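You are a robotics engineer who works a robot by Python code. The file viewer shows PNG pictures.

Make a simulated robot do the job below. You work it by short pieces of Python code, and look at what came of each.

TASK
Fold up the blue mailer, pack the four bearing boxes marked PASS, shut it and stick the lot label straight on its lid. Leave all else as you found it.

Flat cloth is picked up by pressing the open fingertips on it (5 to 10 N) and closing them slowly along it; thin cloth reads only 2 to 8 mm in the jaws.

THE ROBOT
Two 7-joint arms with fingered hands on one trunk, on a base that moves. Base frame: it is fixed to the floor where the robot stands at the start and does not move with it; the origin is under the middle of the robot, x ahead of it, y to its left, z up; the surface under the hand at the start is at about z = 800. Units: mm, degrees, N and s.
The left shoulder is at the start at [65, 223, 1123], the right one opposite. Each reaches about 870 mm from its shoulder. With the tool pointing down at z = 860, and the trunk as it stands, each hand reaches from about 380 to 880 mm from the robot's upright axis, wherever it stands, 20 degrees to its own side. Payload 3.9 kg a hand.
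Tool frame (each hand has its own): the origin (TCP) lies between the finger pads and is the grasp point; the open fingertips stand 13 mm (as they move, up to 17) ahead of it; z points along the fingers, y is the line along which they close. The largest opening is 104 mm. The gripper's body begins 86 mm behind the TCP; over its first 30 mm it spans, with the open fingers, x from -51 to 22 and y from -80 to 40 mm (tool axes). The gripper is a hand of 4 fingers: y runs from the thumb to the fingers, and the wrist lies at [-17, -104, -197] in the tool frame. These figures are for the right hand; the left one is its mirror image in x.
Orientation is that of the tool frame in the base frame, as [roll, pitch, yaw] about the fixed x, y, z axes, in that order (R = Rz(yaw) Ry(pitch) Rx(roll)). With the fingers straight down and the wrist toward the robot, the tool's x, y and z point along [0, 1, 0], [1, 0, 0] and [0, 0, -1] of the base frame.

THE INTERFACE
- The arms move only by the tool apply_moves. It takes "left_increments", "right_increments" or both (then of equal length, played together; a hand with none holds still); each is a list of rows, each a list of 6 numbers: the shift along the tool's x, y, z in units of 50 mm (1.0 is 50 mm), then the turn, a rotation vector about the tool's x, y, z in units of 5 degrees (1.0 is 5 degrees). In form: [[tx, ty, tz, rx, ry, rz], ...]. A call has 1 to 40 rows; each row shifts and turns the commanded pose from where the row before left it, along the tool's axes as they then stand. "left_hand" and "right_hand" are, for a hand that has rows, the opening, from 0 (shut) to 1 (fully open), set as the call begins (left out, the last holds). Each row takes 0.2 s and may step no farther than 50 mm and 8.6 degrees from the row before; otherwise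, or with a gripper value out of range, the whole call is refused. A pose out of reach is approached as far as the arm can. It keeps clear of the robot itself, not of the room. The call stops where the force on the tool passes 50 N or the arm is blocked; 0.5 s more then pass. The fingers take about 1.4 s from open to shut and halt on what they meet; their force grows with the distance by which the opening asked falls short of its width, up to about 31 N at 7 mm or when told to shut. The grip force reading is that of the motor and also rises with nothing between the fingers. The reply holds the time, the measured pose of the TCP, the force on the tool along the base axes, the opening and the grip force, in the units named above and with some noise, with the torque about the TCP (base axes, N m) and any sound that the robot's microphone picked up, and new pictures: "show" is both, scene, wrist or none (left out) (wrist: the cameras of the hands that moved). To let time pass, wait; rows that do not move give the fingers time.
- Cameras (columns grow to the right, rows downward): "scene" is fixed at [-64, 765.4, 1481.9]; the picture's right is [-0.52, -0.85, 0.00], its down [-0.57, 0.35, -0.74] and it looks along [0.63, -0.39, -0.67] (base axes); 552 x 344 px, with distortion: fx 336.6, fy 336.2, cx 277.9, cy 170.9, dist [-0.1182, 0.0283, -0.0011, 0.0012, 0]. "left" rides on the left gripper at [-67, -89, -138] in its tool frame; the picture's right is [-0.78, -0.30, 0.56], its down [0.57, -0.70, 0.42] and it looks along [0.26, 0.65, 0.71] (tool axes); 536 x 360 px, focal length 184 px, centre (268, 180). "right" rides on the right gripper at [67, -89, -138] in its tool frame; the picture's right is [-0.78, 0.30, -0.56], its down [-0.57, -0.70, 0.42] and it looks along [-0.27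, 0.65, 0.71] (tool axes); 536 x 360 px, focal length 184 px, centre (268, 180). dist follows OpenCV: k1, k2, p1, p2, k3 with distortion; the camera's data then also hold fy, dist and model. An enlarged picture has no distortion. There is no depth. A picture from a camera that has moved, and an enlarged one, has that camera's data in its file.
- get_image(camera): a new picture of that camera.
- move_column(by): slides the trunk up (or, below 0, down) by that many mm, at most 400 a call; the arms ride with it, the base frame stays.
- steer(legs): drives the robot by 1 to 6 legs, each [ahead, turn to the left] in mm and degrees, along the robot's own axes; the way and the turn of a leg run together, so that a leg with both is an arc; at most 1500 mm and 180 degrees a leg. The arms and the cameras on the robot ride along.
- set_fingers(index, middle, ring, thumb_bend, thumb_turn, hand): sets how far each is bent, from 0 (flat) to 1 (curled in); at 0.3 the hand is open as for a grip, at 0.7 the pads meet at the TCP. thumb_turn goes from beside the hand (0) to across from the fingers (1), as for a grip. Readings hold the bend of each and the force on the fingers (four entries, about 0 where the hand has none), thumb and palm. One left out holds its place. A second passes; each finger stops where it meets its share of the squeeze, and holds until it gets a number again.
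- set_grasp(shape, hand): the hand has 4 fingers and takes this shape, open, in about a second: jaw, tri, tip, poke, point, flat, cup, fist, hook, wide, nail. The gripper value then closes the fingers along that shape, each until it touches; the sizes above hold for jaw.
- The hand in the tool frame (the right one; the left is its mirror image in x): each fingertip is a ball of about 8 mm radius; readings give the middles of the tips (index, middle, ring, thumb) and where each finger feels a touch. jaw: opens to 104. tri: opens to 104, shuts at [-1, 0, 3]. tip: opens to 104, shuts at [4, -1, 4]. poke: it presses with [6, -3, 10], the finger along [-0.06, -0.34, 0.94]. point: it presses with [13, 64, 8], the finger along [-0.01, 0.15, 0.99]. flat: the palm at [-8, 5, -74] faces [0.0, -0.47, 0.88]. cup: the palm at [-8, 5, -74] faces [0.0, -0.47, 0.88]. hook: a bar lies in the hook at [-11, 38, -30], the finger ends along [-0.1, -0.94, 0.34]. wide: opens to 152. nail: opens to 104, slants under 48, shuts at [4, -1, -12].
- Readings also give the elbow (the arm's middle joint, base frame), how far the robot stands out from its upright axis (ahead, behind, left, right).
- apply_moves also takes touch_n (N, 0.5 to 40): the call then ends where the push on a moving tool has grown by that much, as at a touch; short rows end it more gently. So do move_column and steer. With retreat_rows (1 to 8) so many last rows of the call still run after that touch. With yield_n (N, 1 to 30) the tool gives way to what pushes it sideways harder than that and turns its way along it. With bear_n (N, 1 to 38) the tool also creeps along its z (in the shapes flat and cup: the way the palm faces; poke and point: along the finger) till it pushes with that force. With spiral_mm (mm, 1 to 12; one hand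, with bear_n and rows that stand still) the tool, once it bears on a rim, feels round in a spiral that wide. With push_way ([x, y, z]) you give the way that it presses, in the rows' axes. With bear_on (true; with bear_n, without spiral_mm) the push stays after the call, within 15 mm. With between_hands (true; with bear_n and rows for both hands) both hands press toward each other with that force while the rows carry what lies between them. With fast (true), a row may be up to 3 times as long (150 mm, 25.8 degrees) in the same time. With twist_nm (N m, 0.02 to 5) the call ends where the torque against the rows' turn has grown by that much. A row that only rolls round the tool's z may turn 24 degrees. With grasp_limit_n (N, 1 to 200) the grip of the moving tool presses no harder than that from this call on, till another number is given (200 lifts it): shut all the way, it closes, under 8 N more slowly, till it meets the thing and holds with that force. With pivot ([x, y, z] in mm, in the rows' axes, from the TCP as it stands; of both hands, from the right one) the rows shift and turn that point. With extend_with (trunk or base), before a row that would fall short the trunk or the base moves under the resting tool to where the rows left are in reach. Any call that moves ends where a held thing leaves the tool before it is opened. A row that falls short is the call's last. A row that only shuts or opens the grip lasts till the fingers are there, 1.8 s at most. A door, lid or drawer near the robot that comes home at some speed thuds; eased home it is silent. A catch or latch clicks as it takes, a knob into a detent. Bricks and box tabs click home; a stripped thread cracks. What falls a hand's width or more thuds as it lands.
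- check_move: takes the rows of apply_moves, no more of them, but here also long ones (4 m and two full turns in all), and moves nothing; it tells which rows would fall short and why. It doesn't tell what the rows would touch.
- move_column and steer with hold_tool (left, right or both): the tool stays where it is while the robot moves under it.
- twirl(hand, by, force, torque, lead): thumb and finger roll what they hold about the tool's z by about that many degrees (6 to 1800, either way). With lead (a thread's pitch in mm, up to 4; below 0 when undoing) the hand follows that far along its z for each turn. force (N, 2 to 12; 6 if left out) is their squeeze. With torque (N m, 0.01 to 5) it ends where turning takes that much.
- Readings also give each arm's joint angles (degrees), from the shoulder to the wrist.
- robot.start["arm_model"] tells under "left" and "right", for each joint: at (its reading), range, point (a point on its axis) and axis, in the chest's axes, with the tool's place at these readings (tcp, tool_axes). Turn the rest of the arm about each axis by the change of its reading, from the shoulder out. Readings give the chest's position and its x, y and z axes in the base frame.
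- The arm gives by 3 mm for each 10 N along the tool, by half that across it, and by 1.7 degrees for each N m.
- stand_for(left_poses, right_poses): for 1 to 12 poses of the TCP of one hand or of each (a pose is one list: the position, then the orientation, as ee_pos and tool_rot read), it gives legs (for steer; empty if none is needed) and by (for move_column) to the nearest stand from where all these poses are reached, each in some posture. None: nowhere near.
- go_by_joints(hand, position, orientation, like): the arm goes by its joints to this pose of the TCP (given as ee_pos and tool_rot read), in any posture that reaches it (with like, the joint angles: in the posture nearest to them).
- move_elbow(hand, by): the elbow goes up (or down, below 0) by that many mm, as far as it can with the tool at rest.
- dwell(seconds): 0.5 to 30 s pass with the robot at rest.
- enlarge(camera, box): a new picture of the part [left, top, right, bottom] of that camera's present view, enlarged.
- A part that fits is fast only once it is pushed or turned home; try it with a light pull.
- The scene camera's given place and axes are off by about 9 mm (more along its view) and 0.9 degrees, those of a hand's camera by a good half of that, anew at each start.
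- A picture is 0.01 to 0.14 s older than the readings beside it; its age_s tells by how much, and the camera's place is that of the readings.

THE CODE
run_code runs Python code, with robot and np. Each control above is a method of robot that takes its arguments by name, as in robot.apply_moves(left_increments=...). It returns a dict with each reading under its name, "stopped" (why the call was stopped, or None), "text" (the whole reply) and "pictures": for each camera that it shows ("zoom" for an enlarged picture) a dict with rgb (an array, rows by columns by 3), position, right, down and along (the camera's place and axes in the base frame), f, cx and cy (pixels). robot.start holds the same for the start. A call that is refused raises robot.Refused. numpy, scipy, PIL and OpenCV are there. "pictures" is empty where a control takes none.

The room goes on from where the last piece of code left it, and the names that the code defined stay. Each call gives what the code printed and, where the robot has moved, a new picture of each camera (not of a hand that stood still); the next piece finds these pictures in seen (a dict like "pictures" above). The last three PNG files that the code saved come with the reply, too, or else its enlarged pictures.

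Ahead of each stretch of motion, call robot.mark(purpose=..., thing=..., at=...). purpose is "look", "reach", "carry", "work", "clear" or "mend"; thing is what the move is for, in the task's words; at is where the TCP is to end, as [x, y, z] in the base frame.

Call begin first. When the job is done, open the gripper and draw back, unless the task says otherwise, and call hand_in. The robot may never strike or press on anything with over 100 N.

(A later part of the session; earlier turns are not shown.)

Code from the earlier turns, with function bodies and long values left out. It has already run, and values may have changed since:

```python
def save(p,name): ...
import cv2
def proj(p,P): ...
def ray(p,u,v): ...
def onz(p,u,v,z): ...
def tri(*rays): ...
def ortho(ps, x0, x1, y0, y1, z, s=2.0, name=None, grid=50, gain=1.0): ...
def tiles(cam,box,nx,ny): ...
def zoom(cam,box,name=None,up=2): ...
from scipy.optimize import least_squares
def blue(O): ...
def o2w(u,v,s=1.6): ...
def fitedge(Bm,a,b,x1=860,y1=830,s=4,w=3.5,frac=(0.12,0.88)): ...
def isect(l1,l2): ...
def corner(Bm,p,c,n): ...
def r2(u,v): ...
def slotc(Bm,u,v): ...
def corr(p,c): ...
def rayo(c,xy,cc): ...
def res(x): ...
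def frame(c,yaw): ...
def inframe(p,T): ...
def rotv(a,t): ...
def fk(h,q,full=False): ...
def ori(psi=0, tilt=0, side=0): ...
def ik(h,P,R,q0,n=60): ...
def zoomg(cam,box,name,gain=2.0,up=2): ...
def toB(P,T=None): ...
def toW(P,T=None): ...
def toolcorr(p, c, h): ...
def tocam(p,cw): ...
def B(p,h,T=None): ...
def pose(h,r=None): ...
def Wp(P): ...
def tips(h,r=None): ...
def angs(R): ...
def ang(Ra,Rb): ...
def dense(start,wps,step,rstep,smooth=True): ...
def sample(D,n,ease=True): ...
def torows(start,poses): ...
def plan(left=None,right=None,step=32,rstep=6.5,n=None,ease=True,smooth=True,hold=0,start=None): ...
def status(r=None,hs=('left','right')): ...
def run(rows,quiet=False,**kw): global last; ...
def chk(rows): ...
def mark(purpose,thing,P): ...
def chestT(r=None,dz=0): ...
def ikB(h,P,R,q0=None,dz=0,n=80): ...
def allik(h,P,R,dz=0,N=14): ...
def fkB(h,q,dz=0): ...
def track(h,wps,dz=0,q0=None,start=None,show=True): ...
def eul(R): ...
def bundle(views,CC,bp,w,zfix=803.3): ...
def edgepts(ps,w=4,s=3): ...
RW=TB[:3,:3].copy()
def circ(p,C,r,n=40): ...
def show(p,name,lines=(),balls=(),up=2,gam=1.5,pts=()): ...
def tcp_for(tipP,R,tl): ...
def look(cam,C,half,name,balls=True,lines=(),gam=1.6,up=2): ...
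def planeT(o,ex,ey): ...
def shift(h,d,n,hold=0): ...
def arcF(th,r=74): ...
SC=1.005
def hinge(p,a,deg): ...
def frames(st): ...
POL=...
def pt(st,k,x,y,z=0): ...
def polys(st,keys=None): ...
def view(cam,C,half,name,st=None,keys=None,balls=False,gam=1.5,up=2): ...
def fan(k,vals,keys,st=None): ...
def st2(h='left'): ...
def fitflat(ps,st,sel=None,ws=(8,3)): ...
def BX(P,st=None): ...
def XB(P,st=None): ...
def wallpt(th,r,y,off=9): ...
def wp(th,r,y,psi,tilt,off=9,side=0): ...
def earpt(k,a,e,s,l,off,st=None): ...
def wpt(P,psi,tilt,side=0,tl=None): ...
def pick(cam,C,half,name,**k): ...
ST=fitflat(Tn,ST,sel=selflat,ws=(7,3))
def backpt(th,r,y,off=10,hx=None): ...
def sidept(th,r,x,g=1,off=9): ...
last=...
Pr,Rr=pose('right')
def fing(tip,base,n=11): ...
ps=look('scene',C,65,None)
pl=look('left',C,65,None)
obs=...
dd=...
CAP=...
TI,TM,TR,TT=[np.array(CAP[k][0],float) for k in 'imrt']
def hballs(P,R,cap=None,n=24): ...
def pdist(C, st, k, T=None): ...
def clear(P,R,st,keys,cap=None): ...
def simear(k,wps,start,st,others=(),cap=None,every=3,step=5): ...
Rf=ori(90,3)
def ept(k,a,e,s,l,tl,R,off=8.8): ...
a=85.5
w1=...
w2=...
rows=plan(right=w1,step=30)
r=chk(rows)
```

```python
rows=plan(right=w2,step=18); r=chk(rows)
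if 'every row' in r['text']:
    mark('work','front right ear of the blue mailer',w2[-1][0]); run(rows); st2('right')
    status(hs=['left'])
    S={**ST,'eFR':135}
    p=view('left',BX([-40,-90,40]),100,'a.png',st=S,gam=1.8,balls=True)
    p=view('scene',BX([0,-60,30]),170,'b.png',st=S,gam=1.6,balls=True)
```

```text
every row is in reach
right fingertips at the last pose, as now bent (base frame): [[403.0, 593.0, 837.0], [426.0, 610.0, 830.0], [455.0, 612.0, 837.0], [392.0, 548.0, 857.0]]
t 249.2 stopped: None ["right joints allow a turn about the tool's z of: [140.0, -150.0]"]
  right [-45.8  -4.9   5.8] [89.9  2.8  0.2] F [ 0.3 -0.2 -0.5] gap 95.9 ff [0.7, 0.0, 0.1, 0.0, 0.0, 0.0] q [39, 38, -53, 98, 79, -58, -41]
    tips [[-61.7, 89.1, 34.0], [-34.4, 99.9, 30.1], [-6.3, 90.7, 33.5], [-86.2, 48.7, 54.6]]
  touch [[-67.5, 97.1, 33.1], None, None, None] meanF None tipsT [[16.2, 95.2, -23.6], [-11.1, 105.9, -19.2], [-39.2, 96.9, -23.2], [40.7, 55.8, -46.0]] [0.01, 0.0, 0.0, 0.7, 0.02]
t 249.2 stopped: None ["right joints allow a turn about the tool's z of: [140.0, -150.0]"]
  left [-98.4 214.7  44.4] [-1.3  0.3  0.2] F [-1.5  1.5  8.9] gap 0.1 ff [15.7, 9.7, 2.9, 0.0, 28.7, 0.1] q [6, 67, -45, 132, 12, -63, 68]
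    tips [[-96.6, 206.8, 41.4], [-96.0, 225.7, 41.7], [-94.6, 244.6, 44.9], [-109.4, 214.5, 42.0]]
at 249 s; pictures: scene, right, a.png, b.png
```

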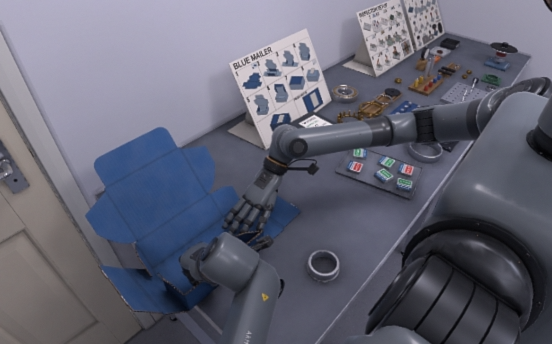

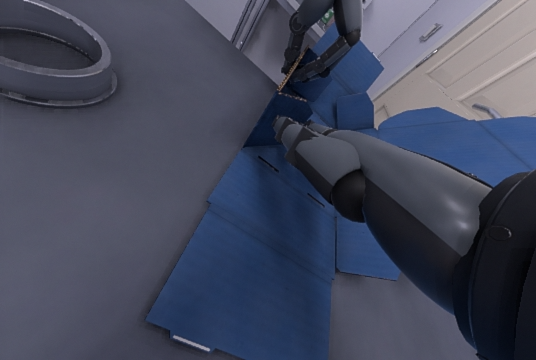

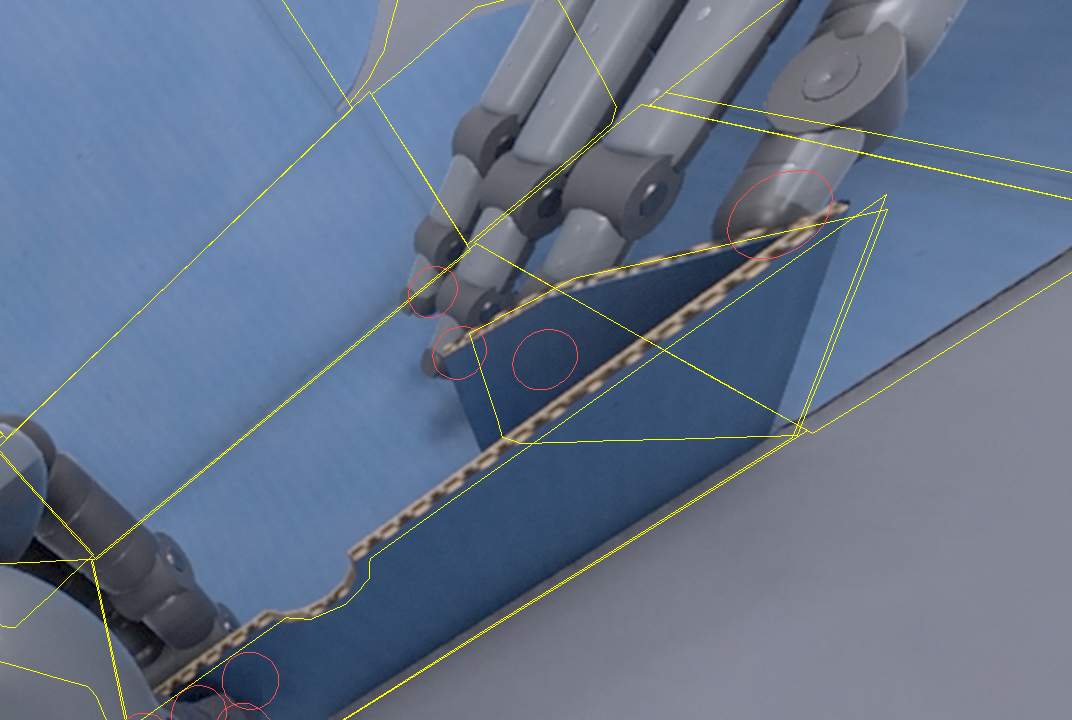

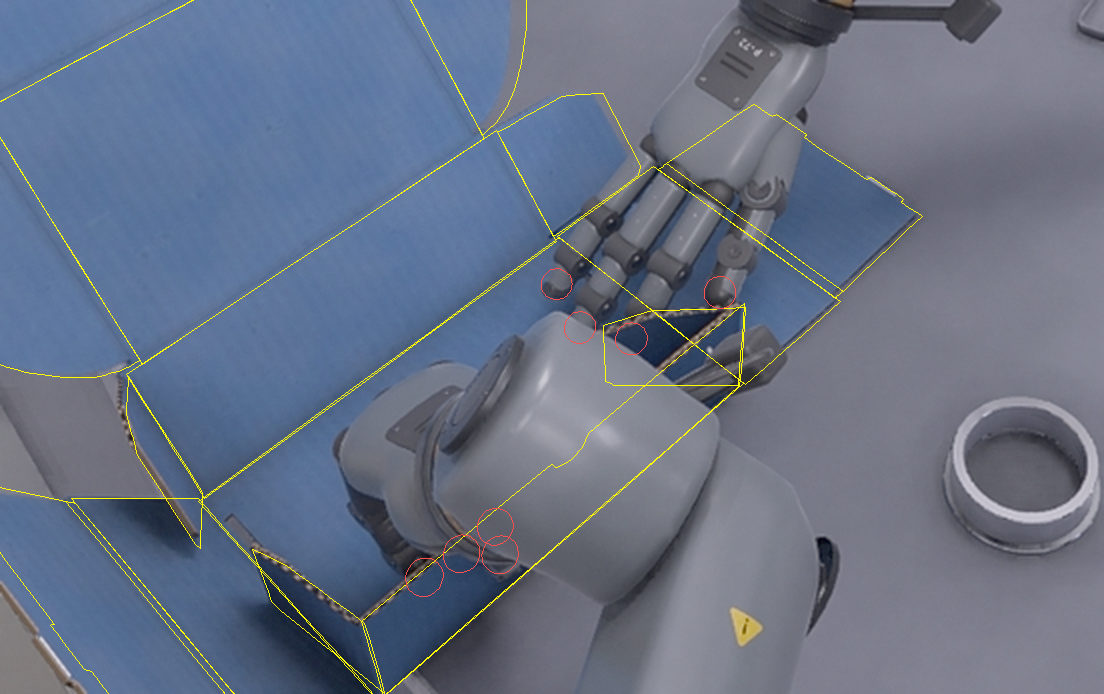

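```python
ST['eFR']=78
w1=[(tcp_for(BX([5,-135,32]),Rf,TM),Rf),(tcp_for(BX([40,-196,32]),Rf,TM),Rf),(tcp_for(BX([120,-202,30]),Rf,TM),Rf),ept('eBR',55,0,33,55,TI,Rf,off=20)]
w2=[ept('eBR',a,e,s,l,TI,Rf) for a,e,s,l in((64,12,34,56),(65,35,34,58),(61,55,34,60))]+[ept('eBR',57,85,36,52,TM,Rf),ept('eBR',53,112,36,50,TR,Rf),ept('eBR',51,125,36,54,TR,Rf),ept('eBR',49,135,36,56,TR,Rf)]
simear('eBR',w1,pose('right'),ST,others=['F','Bk','DR','base','OR'],every=2)
for a in (50,57,64):
    print(a);s_=simear('eBR',w2,w1[-1],{**ST,'Bk':a},others=['F','Bk','eFR','DR','base','OR'],every=3)
track('right',w1+w2)
for P,R in w1+w2: print(np.round(XB(P+R@TM)))
```

```text
53 eBR 0 None [ 136. -157.   11.]
{'F': (17.2, 't0', [-127, -112], 0), 'Bk': (48.4, 'r0', [77, -112], 7), 'DR': (53.6, 'm9', [174, -147], 53), 'base': (21.6, 'm0', [-3, -73], 0), 'OR': (23.6, 'm0', [1, -115], 8)}
50
0 eBR 3 (-0.3, 'i5', [117, -181]) [ 132. -157.   14.]
3 eBR 14 (-0.6, 'i5', [115, -181]) [ 120. -158.   23.]
6 eBR 25 (-1.0, 'i0', [104, -170]) [ 108. -158.   30.]
9 eBR 38 (-1.0, 'i0', [100, -173]) [  94. -155.   36.]
12 eBR 51 (-0.5, 'i0', [99, -175]) [  84. -149.   43.]
15 eBR 63 (-0.6, 'i0', [97, -179]) [  73. -140.   49.]
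18 eBR 76 (-0.3, 'm0', [108, -161]) [  61. -133.   55.]
21 eBR 86 (-0.7, 'm0', [102, -168]) [  50. -125.   58.]
24 eBR 96 (-0.8, 'm0', [94, -175]) [  39. -115.   57.]
27 eBR 106 (-0.5, 'm0', [87, -181]) [  29. -102.   55.]
30 eBR 116 (-0.8, 'r0', [107, -165]) [ 27. -89.  55.]
33 eBR 131 (-0.3, 'r0', [109, -167]) [ 32. -75.  54.]
34 eBR 136 (-0.4, 'r0', [110, -168]) [ 34. -71.  53.]
{'F': (51.4, 't0', [-147, -112], 32), 'Bk': (29.1, 'r0', [131, -112], 16), 'eFR': (3.2, 't0', [-136, -169], 34), 'DR': (25.0, 'r0', [159, -131], 14), 'base': (45.2, 'm0', [34, -70], 34), 'OR': (24.2, 'i0', [74, -168], 3)}
57
3 eBR 10 (-0.6, 'i5', [116, -181]) [ 120. -158.   23.]
6 eBR 22 (-0.5, 'i0', [106, -169]) [ 108. -158.   30.]
9 eBR 36 (-0.3, 'i0', [103, -171]) [  94. -155.   36.]
12 eBR 49 (-0.4, 'i0', [104, -173]) [  84. -149.   43.]
15 eBR 62 (-0.2, 'i0', [103, -176]) [  73. -140.   49.]
18 eBR 74 (-0.7, 'm0', [113, -157]) [  61. -133.   55.]
21 eBR 86 (-0.4, 'm0', [109, -164]) [  50. -125.   58.]
24 eBR 97 (-0.1, 'm0', [102, -172]) [  39. -115.   57.]
27 eBR 106 (-1.1, 'm0', [96, -179]) [  29. -102.   55.]
30 eBR 119 (-0.2, 'r0', [113, -160]) [ 27. -89.  55.]
33 eBR 134 (-0.7, 'r0', [115, -163]) [ 32. -75.  54.]
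34 eBR 140 (-0.1, 'r0', [115, -164]) [ 34. -71.  53.]
{'F': (51.4, 't0', [-147, -112], 32), 'Bk': (25.9, 'r0', [132, -112], 17), 'eFR': (3.2, 't0', [-136, -169], 34), 'DR': (22.8, 'r0', [158, -130], 15), 'base': (45.2, 'm0', [34, -70], 34), 'OR': (24.2, 'i0', [74, -168], 3)}
64
3 eBR 6 (-0.4, 'i5', [116, -181]) [ 120. -158.   23.]
6 eBR 18 (-0.6, 'i0', [107, -168]) [ 108. -158.   30.]
9 eBR 33 (-0.1, 'i0', [106, -170]) [  94. -155.   36.]
12 eBR 46 (-0.7, 'i0', [108, -170]) [  84. -149.   43.]
15 eBR 60 (-0.3, 'i0', [109, -173]) [  73. -140.   49.]
18 eBR 72 (-0.6, 'm0', [117, -152]) [  61. -133.   55.]
21 eBR 85 (-0.8, 'm0', [115, -160]) [  50. -125.   58.]
24 eBR 97 (-0.5, 'm0', [109, -168]) [  39. -115.   57.]
27 eBR 107 (-0.8, 'm0', [104, -176]) [  29. -102.   55.]
30 eBR 122 (-0.3, 'r0', [118, -155]) [ 27. -89.  55.]
33 eBR 139 (-0.2, 'r0', [120, -159]) [ 32. -75.  54.]
34 eBR 145 (-0.1, 'r0', [120, -160]) [ 34. -71.  53.]
{'F': (51.4, 't0', [-147, -112], 32), 'Bk': (22.4, 'r0', [132, -112], 19), 'eFR': (3.2, 't0', [-136, -169], 34), 'DR': (20.4, 'r0', [156, -127], 17), 'base': (45.2, 'm0', [34, -70], 34), 'OR': (24.2, 'i0', [74, -168], 3)}
right end q [43, 35, -50, 91, 82, -62, -45] worst margin 44 err 0.0 elbow [-268. -341.  249.]
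[   5. -135.   32.]
[  40. -196.   32.]
[ 120. -202.   30.]
[ 136. -157.   11.]
[ 113. -159.   27.]
[  91. -154.   37.]
[  78. -143.   47.]
[  50. -126.   58.]
[ 27. -94.  55.]
[ 29. -80.  55.]
[ 34. -71.  53.]
at 249 s; pictures: none, as the robot has not moved
```

```python
w1[-2]=(tcp_for(BX([126,-202,28]),Rf,TM),Rf); w1[-1]=(tcp_for(BX([142,-160,24]),Rf,TM),Rf)
s_=simear('eBR',w1,pose('right'),ST,others=['eBR','Bk','DR','OR'],every=2)
rows=plan(right=w1,step=30); r=chk(rows)
if 'every row' in r['text'] and s_['eBR']<3:
    mark('reach','back right ear of the blue mailer',w1[-1][0]); run(rows)
    p=view('scene',BX([20,-100,30]),150,'a.png',gam=1.6,balls=True)
    if max(last['right_finger forces'])<0.5 and np.linalg.norm(pose('right')[0]-w1[-1][0])<5:
        rows=plan(right=w2,step=16)
        mark('work','back right ear of the blue mailer',w2[-1][0]); run(rows); st2('right')
        S={**ST,'eBR':135,'Bk':52}
        p=view('left',BX([40,-90,40]),100,'b.png',st=S,gam=1.8,balls=True)
        p=view('scene',BX([20,-60,30]),170,'c.png',st=S,gam=1.6,balls=True)
```

```text
53 eBR 0 None [ 142. -160.   24.]
{'eBR': (4.1, 'i5', [130, -181], 53), 'Bk': (48.4, 'r0', [77, -112], 7), 'DR': (46.3, 'm7', [174, -147], 53), 'OR': (23.6, 'm0', [1, -115], 8)}
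every row is in reach
right fingertips at the last pose, as now bent (base frame): [[569.0, 549.0, 831.0], [591.0, 568.0, 827.0], [621.0, 568.0, 832.0], [558.0, 503.0, 851.0]]
t 252.2 stopped: None ["right joints allow a turn about the tool's z of: [180.0, 0.0]"]
  right [100.7 -99.8  -2.7] [90.2  3.1  0.1] F [-0.4 -0.1  0. ] gap 0.0 ff [0.0, 0.0, 0.1, 0.1, 0.0, 0.1] q [57, 24, -44, 43, 94, -70, -78]
    tips [[84.6, -8.2, 23.3], [111.5, 5.0, 22.1], [139.6, -4.1, 25.6], [59.9, -46.6, 46.3]]
t 255.0 stopped: None ["right joints allow a turn about the tool's z of: [160.0, -140.0]"]
  right [-11.   -6.6  31.4] [90.1  3.1  0. ] F [-0.3  0.1  0.1] gap 95.8 ff [0.0, 0.0, 0.6, 0.0, 0.0, 0.0] q [44, 37, -52, 92, 84, -60, -44]
    tips [[-27.9, 87.6, 60.4], [-0.3, 97.4, 55.9], [28.3, 88.1, 59.7], [-51.8, 46.6, 80.3]]
  touch [None, None, [33.3, 97.5, 59.0], None] meanF None tipsT [[16.8, 95.6, -23.9], [-10.8, 105.1, -18.9], [-39.4, 96.0, -23.2], [40.7, 55.8, -46.0]] [0.0, 0.0, 0.01, 0.7, 0.02]
at 255 s; pictures: scene, right, a.png, b.png, c.png
```

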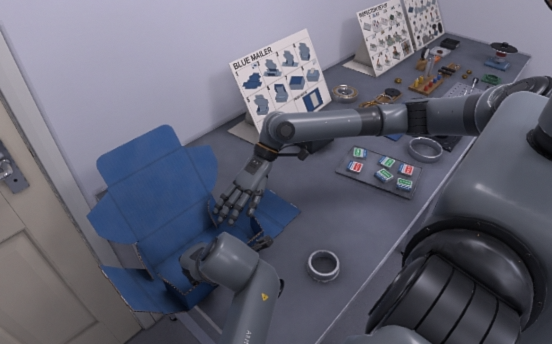

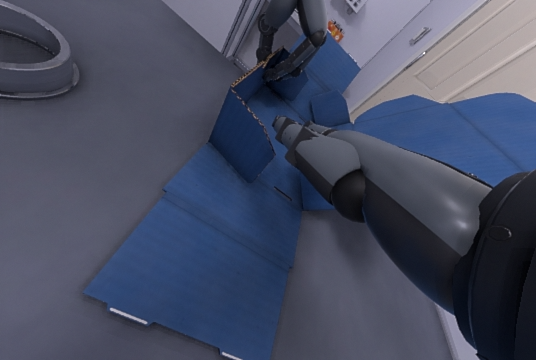

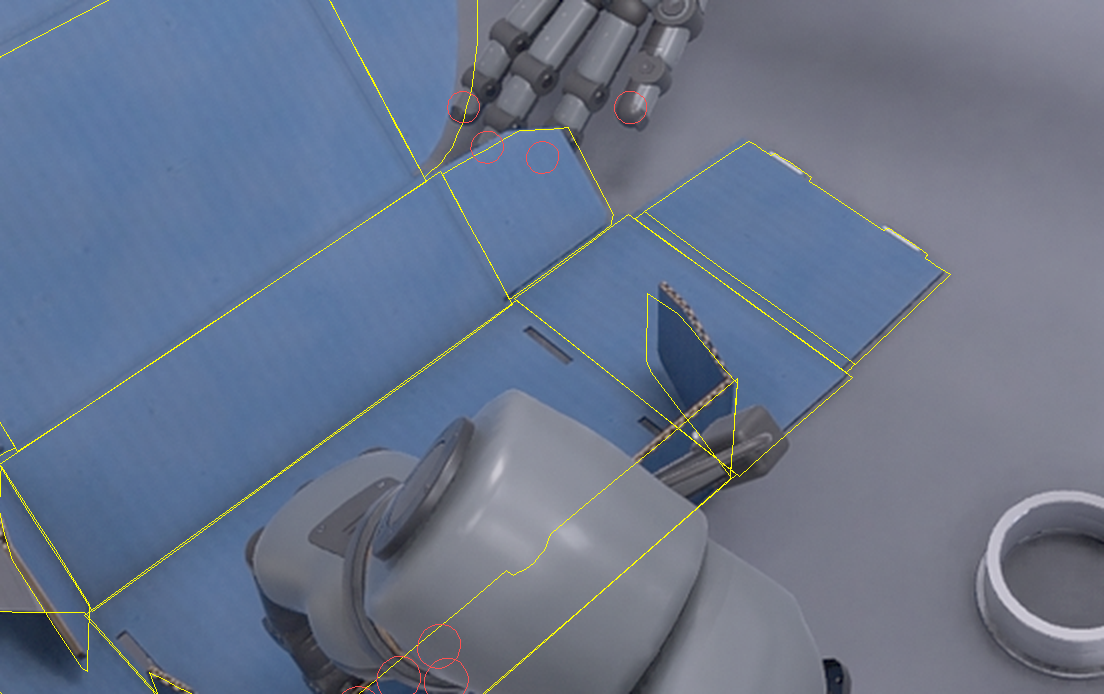

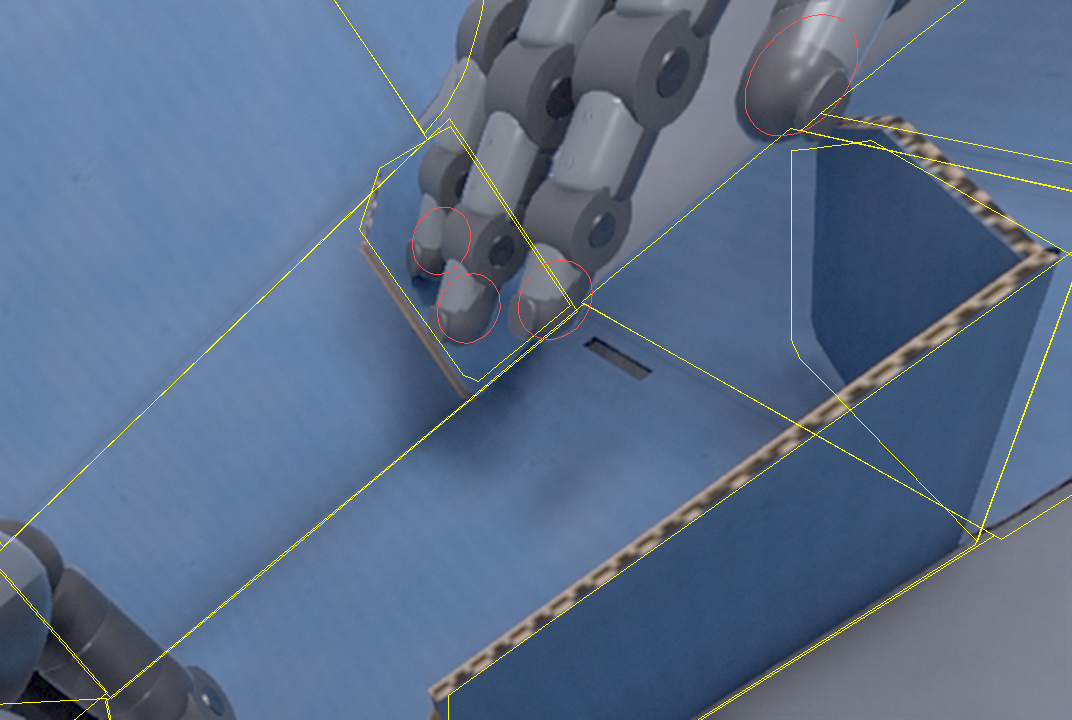

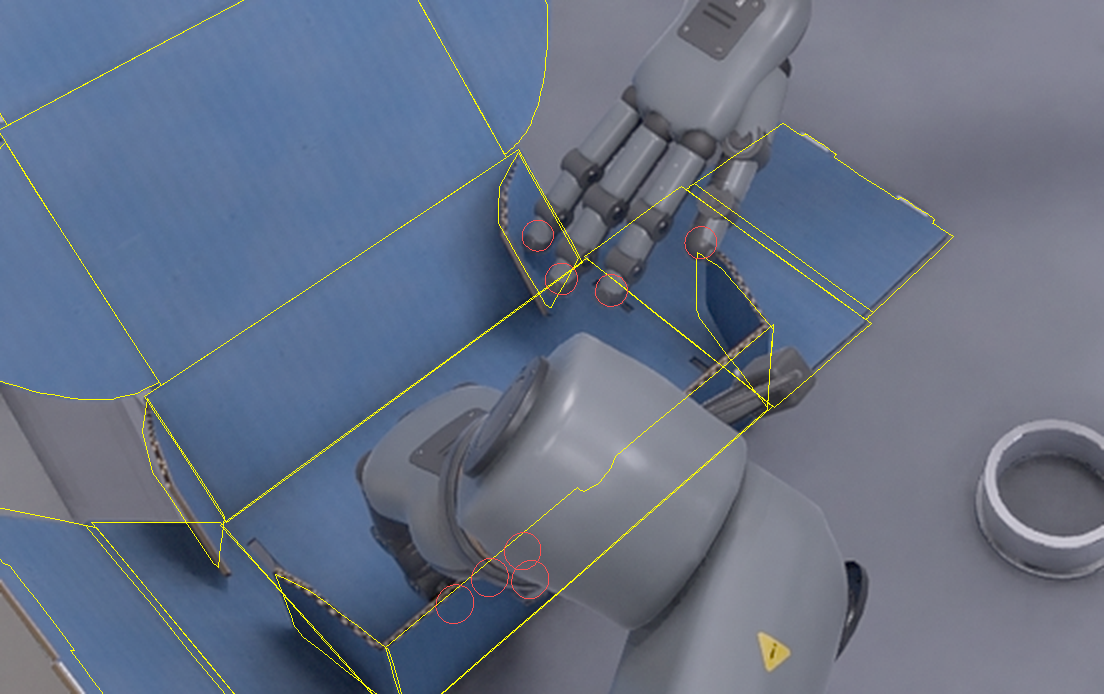

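```python
ST['eFR']=68;ST['eBR']=68
Pr,Rr=pose('right'); C=Pr+Rr@np.array([35,35,-60.])
ps=look('scene',C,55,None); pl=look('left',C,55,None); pr=look('right',C,55,None)
balls=[(Pr+Rr@np.array(v,float),8) for v in((40.7,55.8,-46),(45,38,-58),(42,12,-76))]
show(ps,'a.png',balls=balls,gam=1.8);show(pl,'b.png',balls=balls,gam=1.8);show(pr,'c.png',balls=balls,gam=1.8)
```

```text
at 255 s; pictures: a.png, b.png, c.png
```

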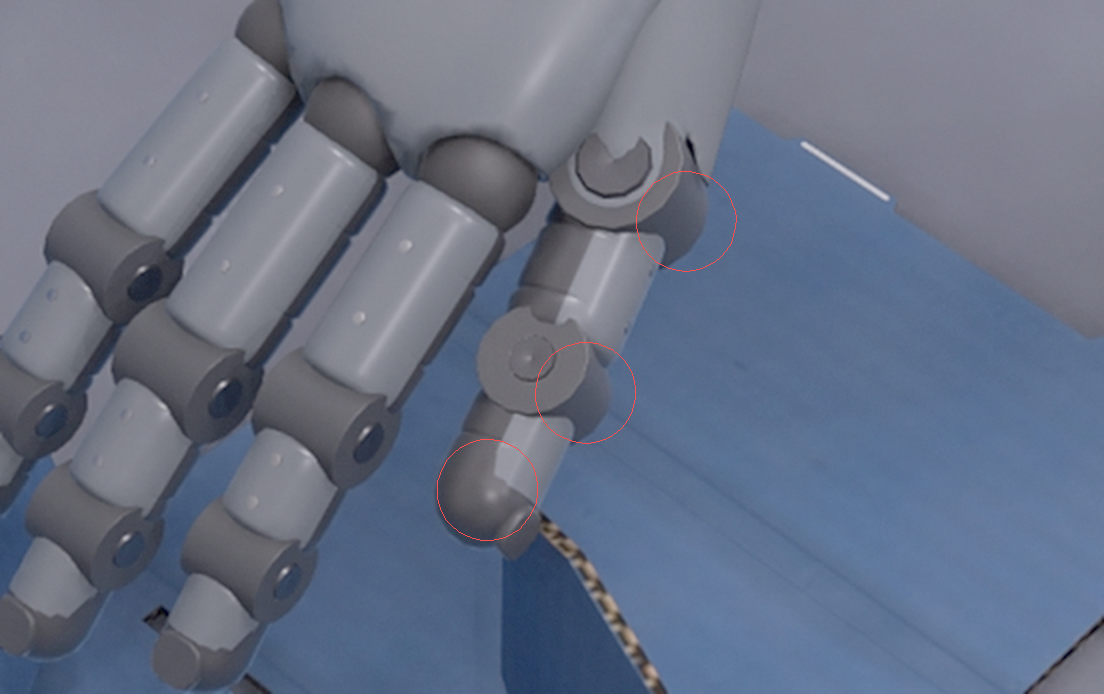

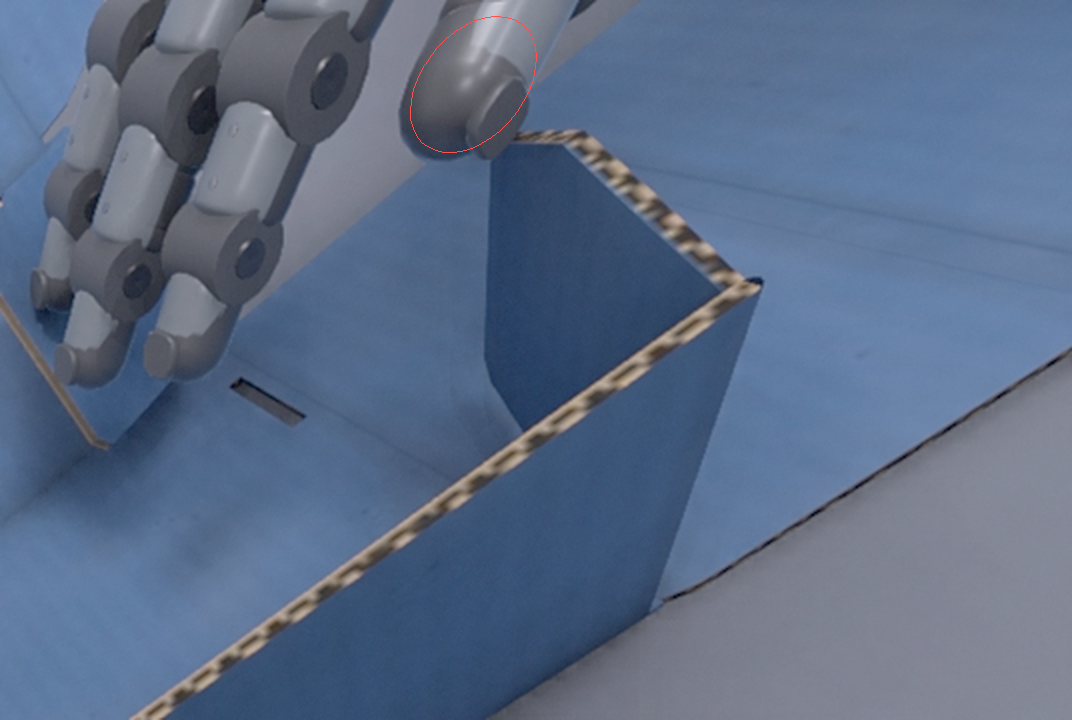

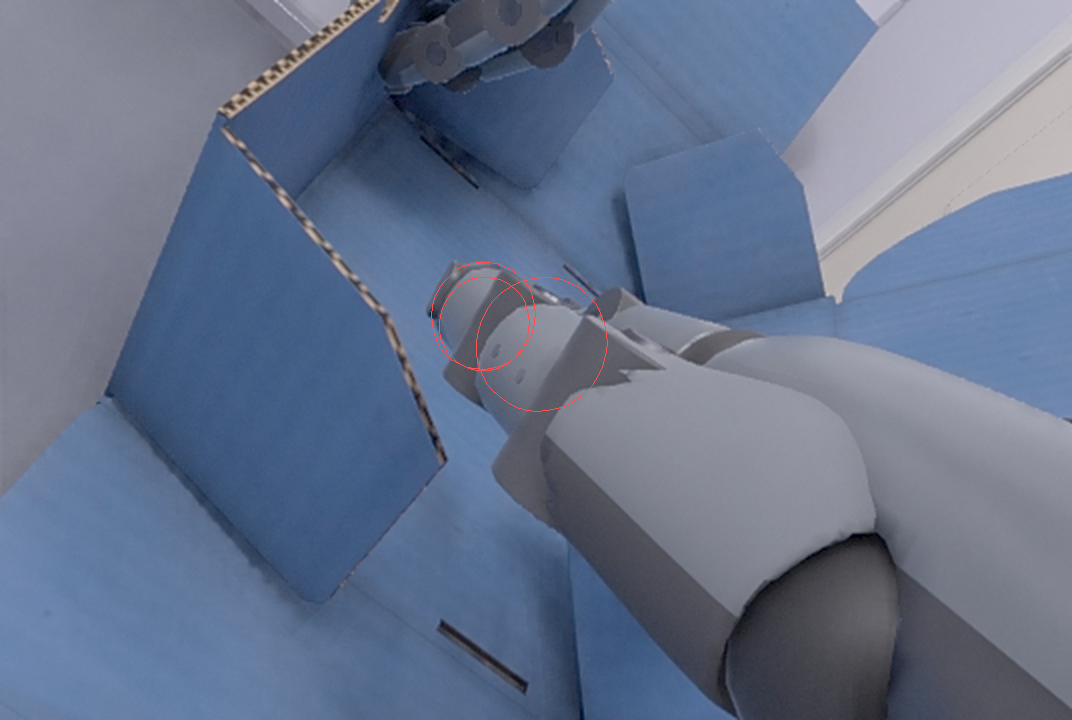

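```python
for k,(a,b) in {'tip':((488,494),(483,314)),'ip':((543,375),(498,338)),'mcp':((628,190),(575,410))}.items():
    X,e=tri(ray(ps,a[0]/2,a[1]/2),ray(pr,b[0]/2,b[1]/2)); q=Rr.T@(X-Pr); print(k,np.round(q,1),np.round(e,1),'u',round(q[1]*.766+q[2]*.643,1),'n',round(-q[1]*.643+q[2]*.766,1))
```

```text
tip [ 41.9  56.9 -46.8] [0. 0.] u 13.5 n -72.5
ip [ 39.   39.6 -57. ] [2. 2.] u -6.3 n -69.1
mcp [ 30.9  12.  -73.4] [2.2 2.2] u -38.0 n -64.0
at 255 s; pictures: none, as the robot has not moved
```

```python
CAP['t']=((41,56,-46),(31,12,-73),8.5,10.5)
TRc=np.array([-34.8,56.5,-59.6])
def ringpose(a,l,side,tilt=36,gap=0,e=None):
    e=ST['eBR'] if e is None else e
    R=ori(90+ST['yaw'],tilt,side); return (tcp_for(earpt('eBR',a,e,72-l*3/45+9+gap,l,0),R,TRc),R)
def wallang(k,P,R,st):
    st=dict(st);w='F' if k[1]=='F' else 'Bk';st[w]=50;c=None
    while st[w]<100:
        cc=clear(P,R,st,[k])[k]
        if cc[0]>=0:break
        c=cc;st[w]+=0.5
    return st[w],c
for a,sd in((55,22),(65,18),(75,13),(85,8),(88,6),(88,5),(88,7)):
    P,R=ringpose(a,38,sd); print(a,sd,np.round(XB(P+R@TRc),1),np.round(XB(P+R@TT),1),wallang('eBR',P,R,ST),wallang('eFR',P,R,ST) if a>70 else None)
    print('     ',clear(P,R,{**ST,'Bk':a},['Bk','Lid','DR','F','eFR']))
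pre=ringpose(55,38,22,gap=14)
R1=ori(90,15,8)
w1=[(tcp_for(BX([64,-84,92]),R1,TR),R1),pre]
D=dense(pose('right'),w1,5,1.5)
for P,R in sample(D,8,False): print(np.round(XB(P+R@TR)),[ (e,clear(P,R,{**ST,'eBR':e},['eBR'])['eBR'][0]) for e in(68,90,110,130)],clear(P,R,ST,['eFR','Lid','DR']))
track('right',w1+[ringpose(55,38,22),ringpose(88,38,6)])
```

```text
55 22 [  89.6 -126.9   84.2] [  15.3 -119.4  101.9] (56.5, (-0.2, 'r14', [143, -148])) None
      {'Bk': (21.0, 'r0', [146, -72]), 'Lid': (21.0, 'r0', [147, -72]), 'DR': (23.6, 'r7', [150, -104]), 'F': (89.5, 't0', [-147, -112]), 'eFR': (39.6, 't10', [-130, -181])}
65 18 [  74.6 -126.9   85.7] [  -0.7 -119.4   98.2] (66.5, (-0.2, 'r14', [143, -148])) None
      {'Bk': (21.5, 'r0', [146, -72]), 'Lid': (21.5, 'r0', [147, -72]), 'DR': (23.9, 'r8', [150, -104]), 'F': (73.1, 't0', [-147, -112]), 'eFR': (28.0, 't10', [-130, -181])}
75 13 [  59.6 -126.9   84.6] [ -16.6 -119.4   90.4] (76.5, (-0.2, 'r14', [143, -148])) (50, None)
      {'Bk': (22.0, 'r0', [145, -72]), 'Lid': (22.1, 'r0', [146, -72]), 'DR': (24.1, 'r8', [150, -104]), 'F': (55.8, 't0', [-147, -112]), 'eFR': (15.2, 't8', [-135, -171])}
85 8 [  45.  -126.9   80.9] [ -31.4 -119.4   80.1] (50, None) (50, None)
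      {'Bk': (22.6, 'r0', [145, -72]), 'Lid': (22.6, 'r0', [146, -72]), 'DR': (24.3, 'r8', [150, -104]), 'F': (39.2, 't0', [-147, -112]), 'eFR': (0.1, 't5', [-140, -160])}
88 6 [  40.7 -126.9   79.3] [ -35.5 -119.4   75.8] (50, None) (50, None)
      {'Bk': (22.7, 'r0', [145, -72]), 'Lid': (22.7, 'r0', [146, -72]), 'DR': (24.4, 'r8', [150, -104]), 'F': (34.7, 't0', [-146, -112]), 'eFR': (-5.4, 't5', [-141, -159])}
88 5 [  40.7 -126.9   79.3] [ -35.5 -119.4   74.5] (50, None) (50, None)
      {'Bk': (22.6, 'r0', [145, -72]), 'Lid': (22.6, 'r0', [146, -72]), 'DR': (24.3, 'r8', [150, -104]), 'F': (34.7, 't0', [-145, -112]), 'eFR': (-6.6, 't5', [-141, -159])}
88 7 [  40.7 -126.9   79.3] [ -35.6 -119.4   77.2] (50, None) (50, None)
      {'Bk': (22.8, 'r0', [145, -72]), 'Lid': (22.9, 'r0', [146, -72]), 'DR': (24.4, 'r8', [149, -104]), 'F': (34.8, 't0', [-147, -112]), 'eFR': (-4.2, 't5', [-141, -158])}
[ 60. -80.  74.] [(68, 16.5), (90, 1.4), (110, -7.6), (130, 0.5)] {'eFR': (21.4, 't0', [-140, -161]), 'Lid': (48.4, 'r0', [146, -79]), 'DR': (53.0, 'r3', [148, -104])}
[ 62. -82.  86.] [(68, 21.8), (90, 8.3), (110, -0.8), (130, 6.4)] {'eFR': (33.1, 't0', [-141, -160]), 'Lid': (51.0, 'r0', [146, -82]), 'DR': (54.9, 'r2', [148, -104])}
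[ 64. -84.  92.] [(68, 23.3), (90, 11.7), (110, 4.1), (130, 11.7)] {'eFR': (40.9, 't0', [-140, -161]), 'Lid': (52.1, 'r0', [146, -84]), 'DR': (55.1, 'r1', [148, -104])}
[ 69. -86.  96.] [(68, 23.0), (90, 13.4), (110, 7.5), (130, 13.8)] {'eFR': (46.5, 't0', [-139, -163]), 'Lid': (50.0, 'r0', [151, -85]), 'DR': (52.6, 'r1', [152, -104])}
[ 75. -85.  98.] [(68, 22.5), (90, 15.0), (110, 10.7), (130, 14.1)] {'eFR': (51.4, 't0', [-137, -167]), 'Lid': (46.2, 'r0', [156, -84]), 'DR': (48.7, 'r2', [158, -104])}
[ 82. -82.  98.] [(68, 20.6), (90, 15.1), (110, 12.3), (130, 13.1)] {'eFR': (55.0, 't1', [-134, -173]), 'Lid': (40.1, 'r0', [160, -82]), 'DR': (42.8, 'r4', [163, -104])}
[ 90. -78.  95.] [(68, 17.7), (90, 14.7), (110, 12.6), (130, 11.8)] {'eFR': (55.5, 't7', [-130, -181]), 'Lid': (31.7, 'r0', [162, -77]), 'DR': (34.4, 'r6', [165, -104])}
[ 99. -72.  88.] [(68, 13.2), (90, 11.9), (110, 11.1), (130, 10.5)] {'eFR': (53.6, 't10', [-130, -181]), 'Lid': (20.6, 'r0', [161, -72]), 'DR': (23.2, 'r7', [164, -104])}
right end q [25, 20, -26, 78, 99, -66, -74] worst margin 41 err 0.0 elbow [-334. -293.  172.]
at 255 s; pictures: none, as the robot has not moved
```

```python
pre=ringpose(55,40,22,gap=13)
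w1=[(tcp_for(BX([64,-84,94]),R1,TR),R1),pre]
rows=plan(right=w1,step=22); r=chk(rows)
if 'every row' in r['text']:
    mark('reach','back right ear of the blue mailer',pre[0]); run(rows); status(hs=['left'])
    p=view('scene',BX([20,-80,50]),130,'a.png',gam=1.6,balls=True)
    p=view('left',BX([30,-100,50]),100,'b.png',gam=1.8,balls=True)
    p=view('right',BX([0,-110,50]),90,'c.png',gam=1.8,balls=True)
```

```text
every row is in reach
right fingertips at the last pose, as now bent (base frame): [[474.0, 620.0, 913.0], [497.0, 637.0, 904.0], [524.0, 635.0, 891.0], [464.0, 569.0, 916.0]]
t 257.0 stopped: None ["right joints allow a turn about the tool's z of: [200.0, -20.0]"]
  right [ 1.6 28.  32.8] [89.2 36.2 21.8] F [-0.3 -0.1 -0.2] gap 95.8 ff [0.0, 0.0, 0.0, 0.0, 0.0, 0.1] q [41, 22, -33, 60, 115, -70, -66]
    tips [[15.1, 90.9, 109.3], [41.4, 101.1, 100.5], [67.1, 91.6, 89.3], [-9.9, 46.1, 112.9]]
t 257.0 stopped: None ["right joints allow a turn about the tool's z of: [200.0, -20.0]"]
  left [-98.8 213.4  44.1] [-1.3  0.3  0.2] F [-1.3  1.9  9.3] gap 0.1 ff [16.4, 10.3, 2.7, 0.0, 30.0, 0.0] q [6, 67, -45, 132, 12, -63, 68]
    tips [[-97.1, 206.1, 41.4], [-96.4, 224.3, 41.4], [-96.4, 243.2, 43.9], [-110.6, 213.2, 41.8]]
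at 257 s; pictures: scene, right, a.png, b.png, c.png
```

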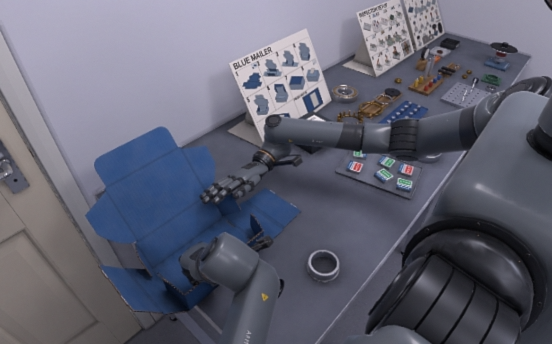

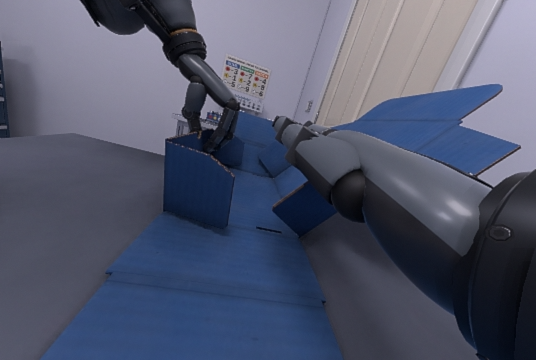

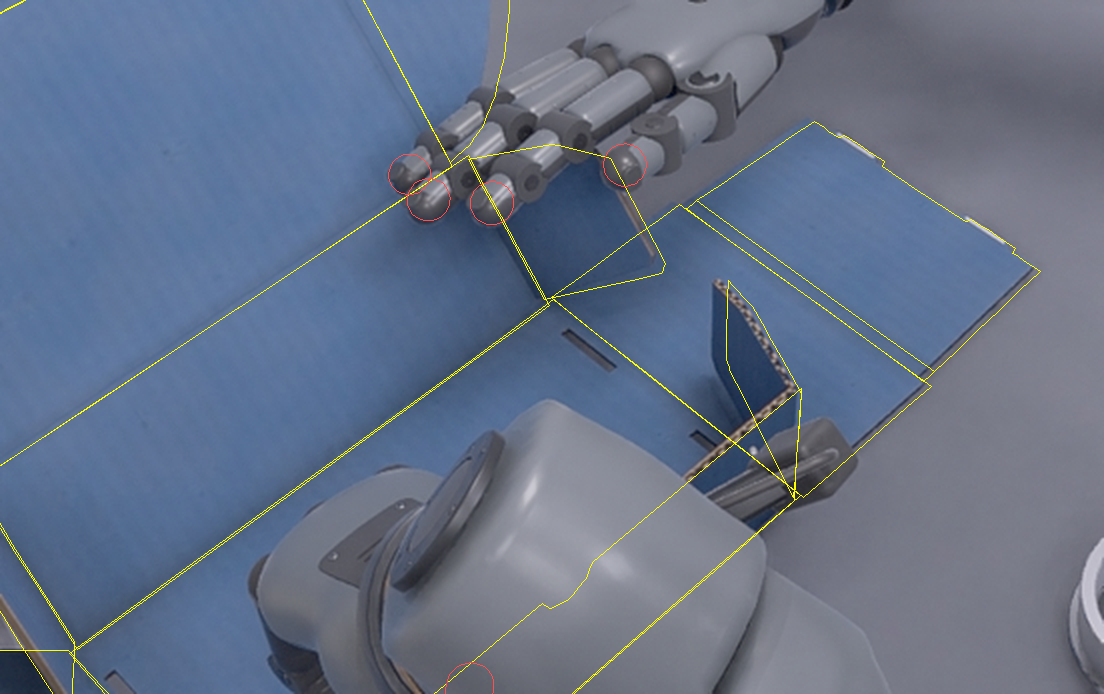

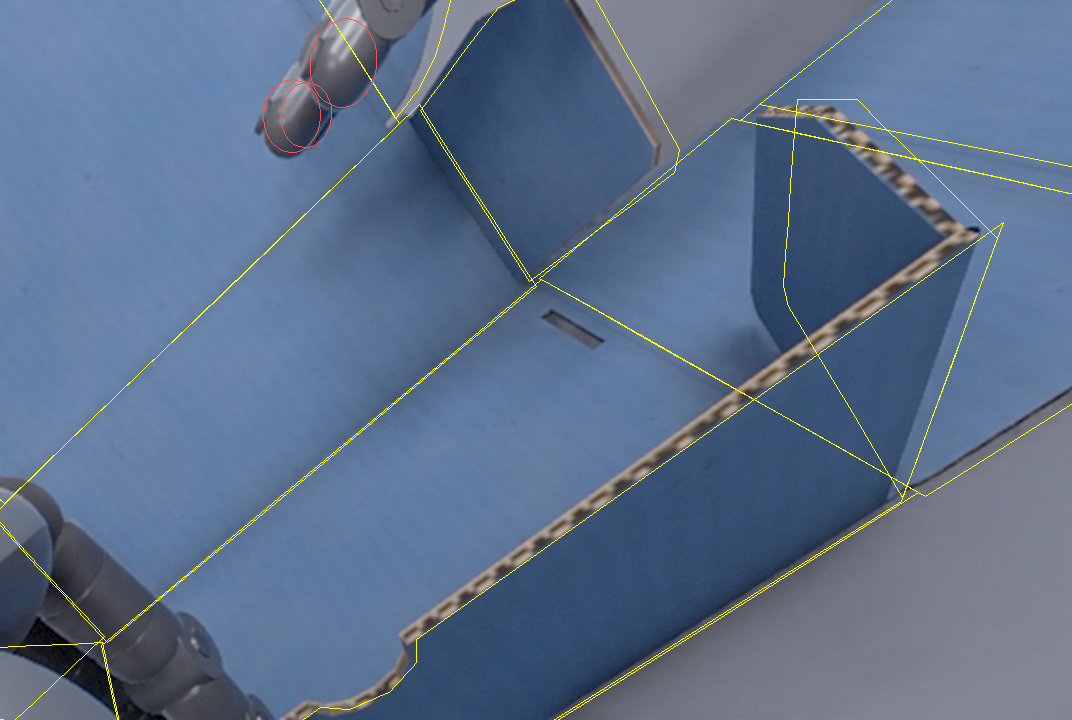

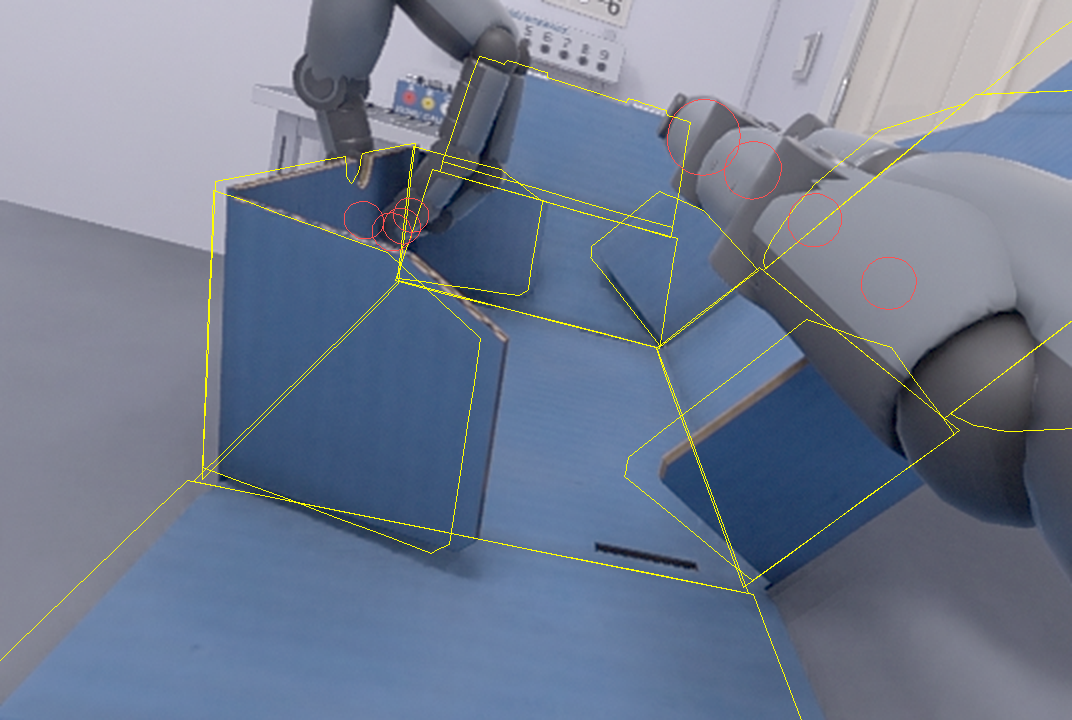

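```python
def fitpts(obs,st,keys,prior=None,show_=True):
    # obs: (picture,(u,v) in the 2x picture,panel,(x,y[,z]))
    st=dict(st)
    def mk(x): return {**st,**dict(zip(keys,x))}
    def res(x):
        T=frames(mk(x));o=[]
        for p,uv,k,q in obs:
            X=(T[k]@np.array([q[0],q[1],q[2] if len(q)>2 else -0.75,1.]))[:3]; d=(X-p['position'])@p['along']
            o.append((proj(p,X)[0]-np.array(uv)/2)*d/p['f'])
        return np.concatenate(o+[[(x[keys.index(k)]-st[k])*w for k,w in (prior or {}).items()]])
    s=least_squares(res,np.array([st[k] for k in keys],float),loss='soft_l1',f_scale=1.0)
    if show_: print({k:round(float(v),1) for k,v in zip(keys,s.x)},'res',np.round(np.linalg.norm(s.fun[:2*len(obs)].reshape(-1,2),axis=1),1))
    return mk(s.x)
o=[(p,(228,189),'F',(-147,-112)),(p,(410,247),'eFR',(-142,-157)),(p,(507,341),'eFR',(-129.5,-181.2)),(p,(480,535),'eFR',(-80,-181.2)),(p,(218,480),'eFR',(-76,-112)),
   (p,(665,458),'eBR',(80,-181.2)),(p,(661,474),'eBR',(76,-177)),(p,(772,588),'eBR',(76,-112)),(p,(596,543),'base',(25,-106.4,0)),(p,(697,569),'base',(52,-110.8,0)),(p,(658,348),'base',(73,112,0))]
SR=fitpts(o,ST,['x','y','yaw','F','eFR','Bk','eBR'],prior={'Bk':0.2})
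show(p,'c.png',lines=polys(SR),gam=1.8)
p0=B(robot.get_image(camera='right')['pictures']['right'],'right'); show(p0,'b.png',lines=polys(SR),gam=1.8)
```

```text
{'x': -27.4, 'y': 167.2, 'yaw': 0.4, 'F': 84.1, 'eFR': 70.7, 'Bk': 52.4, 'eBR': 68.4} res [0.7 1.4 1.2 0.9 1.  0.3 0.4 1.3 1.2 1.4 0.1]
at 257 s; pictures: c.png, b.png
```

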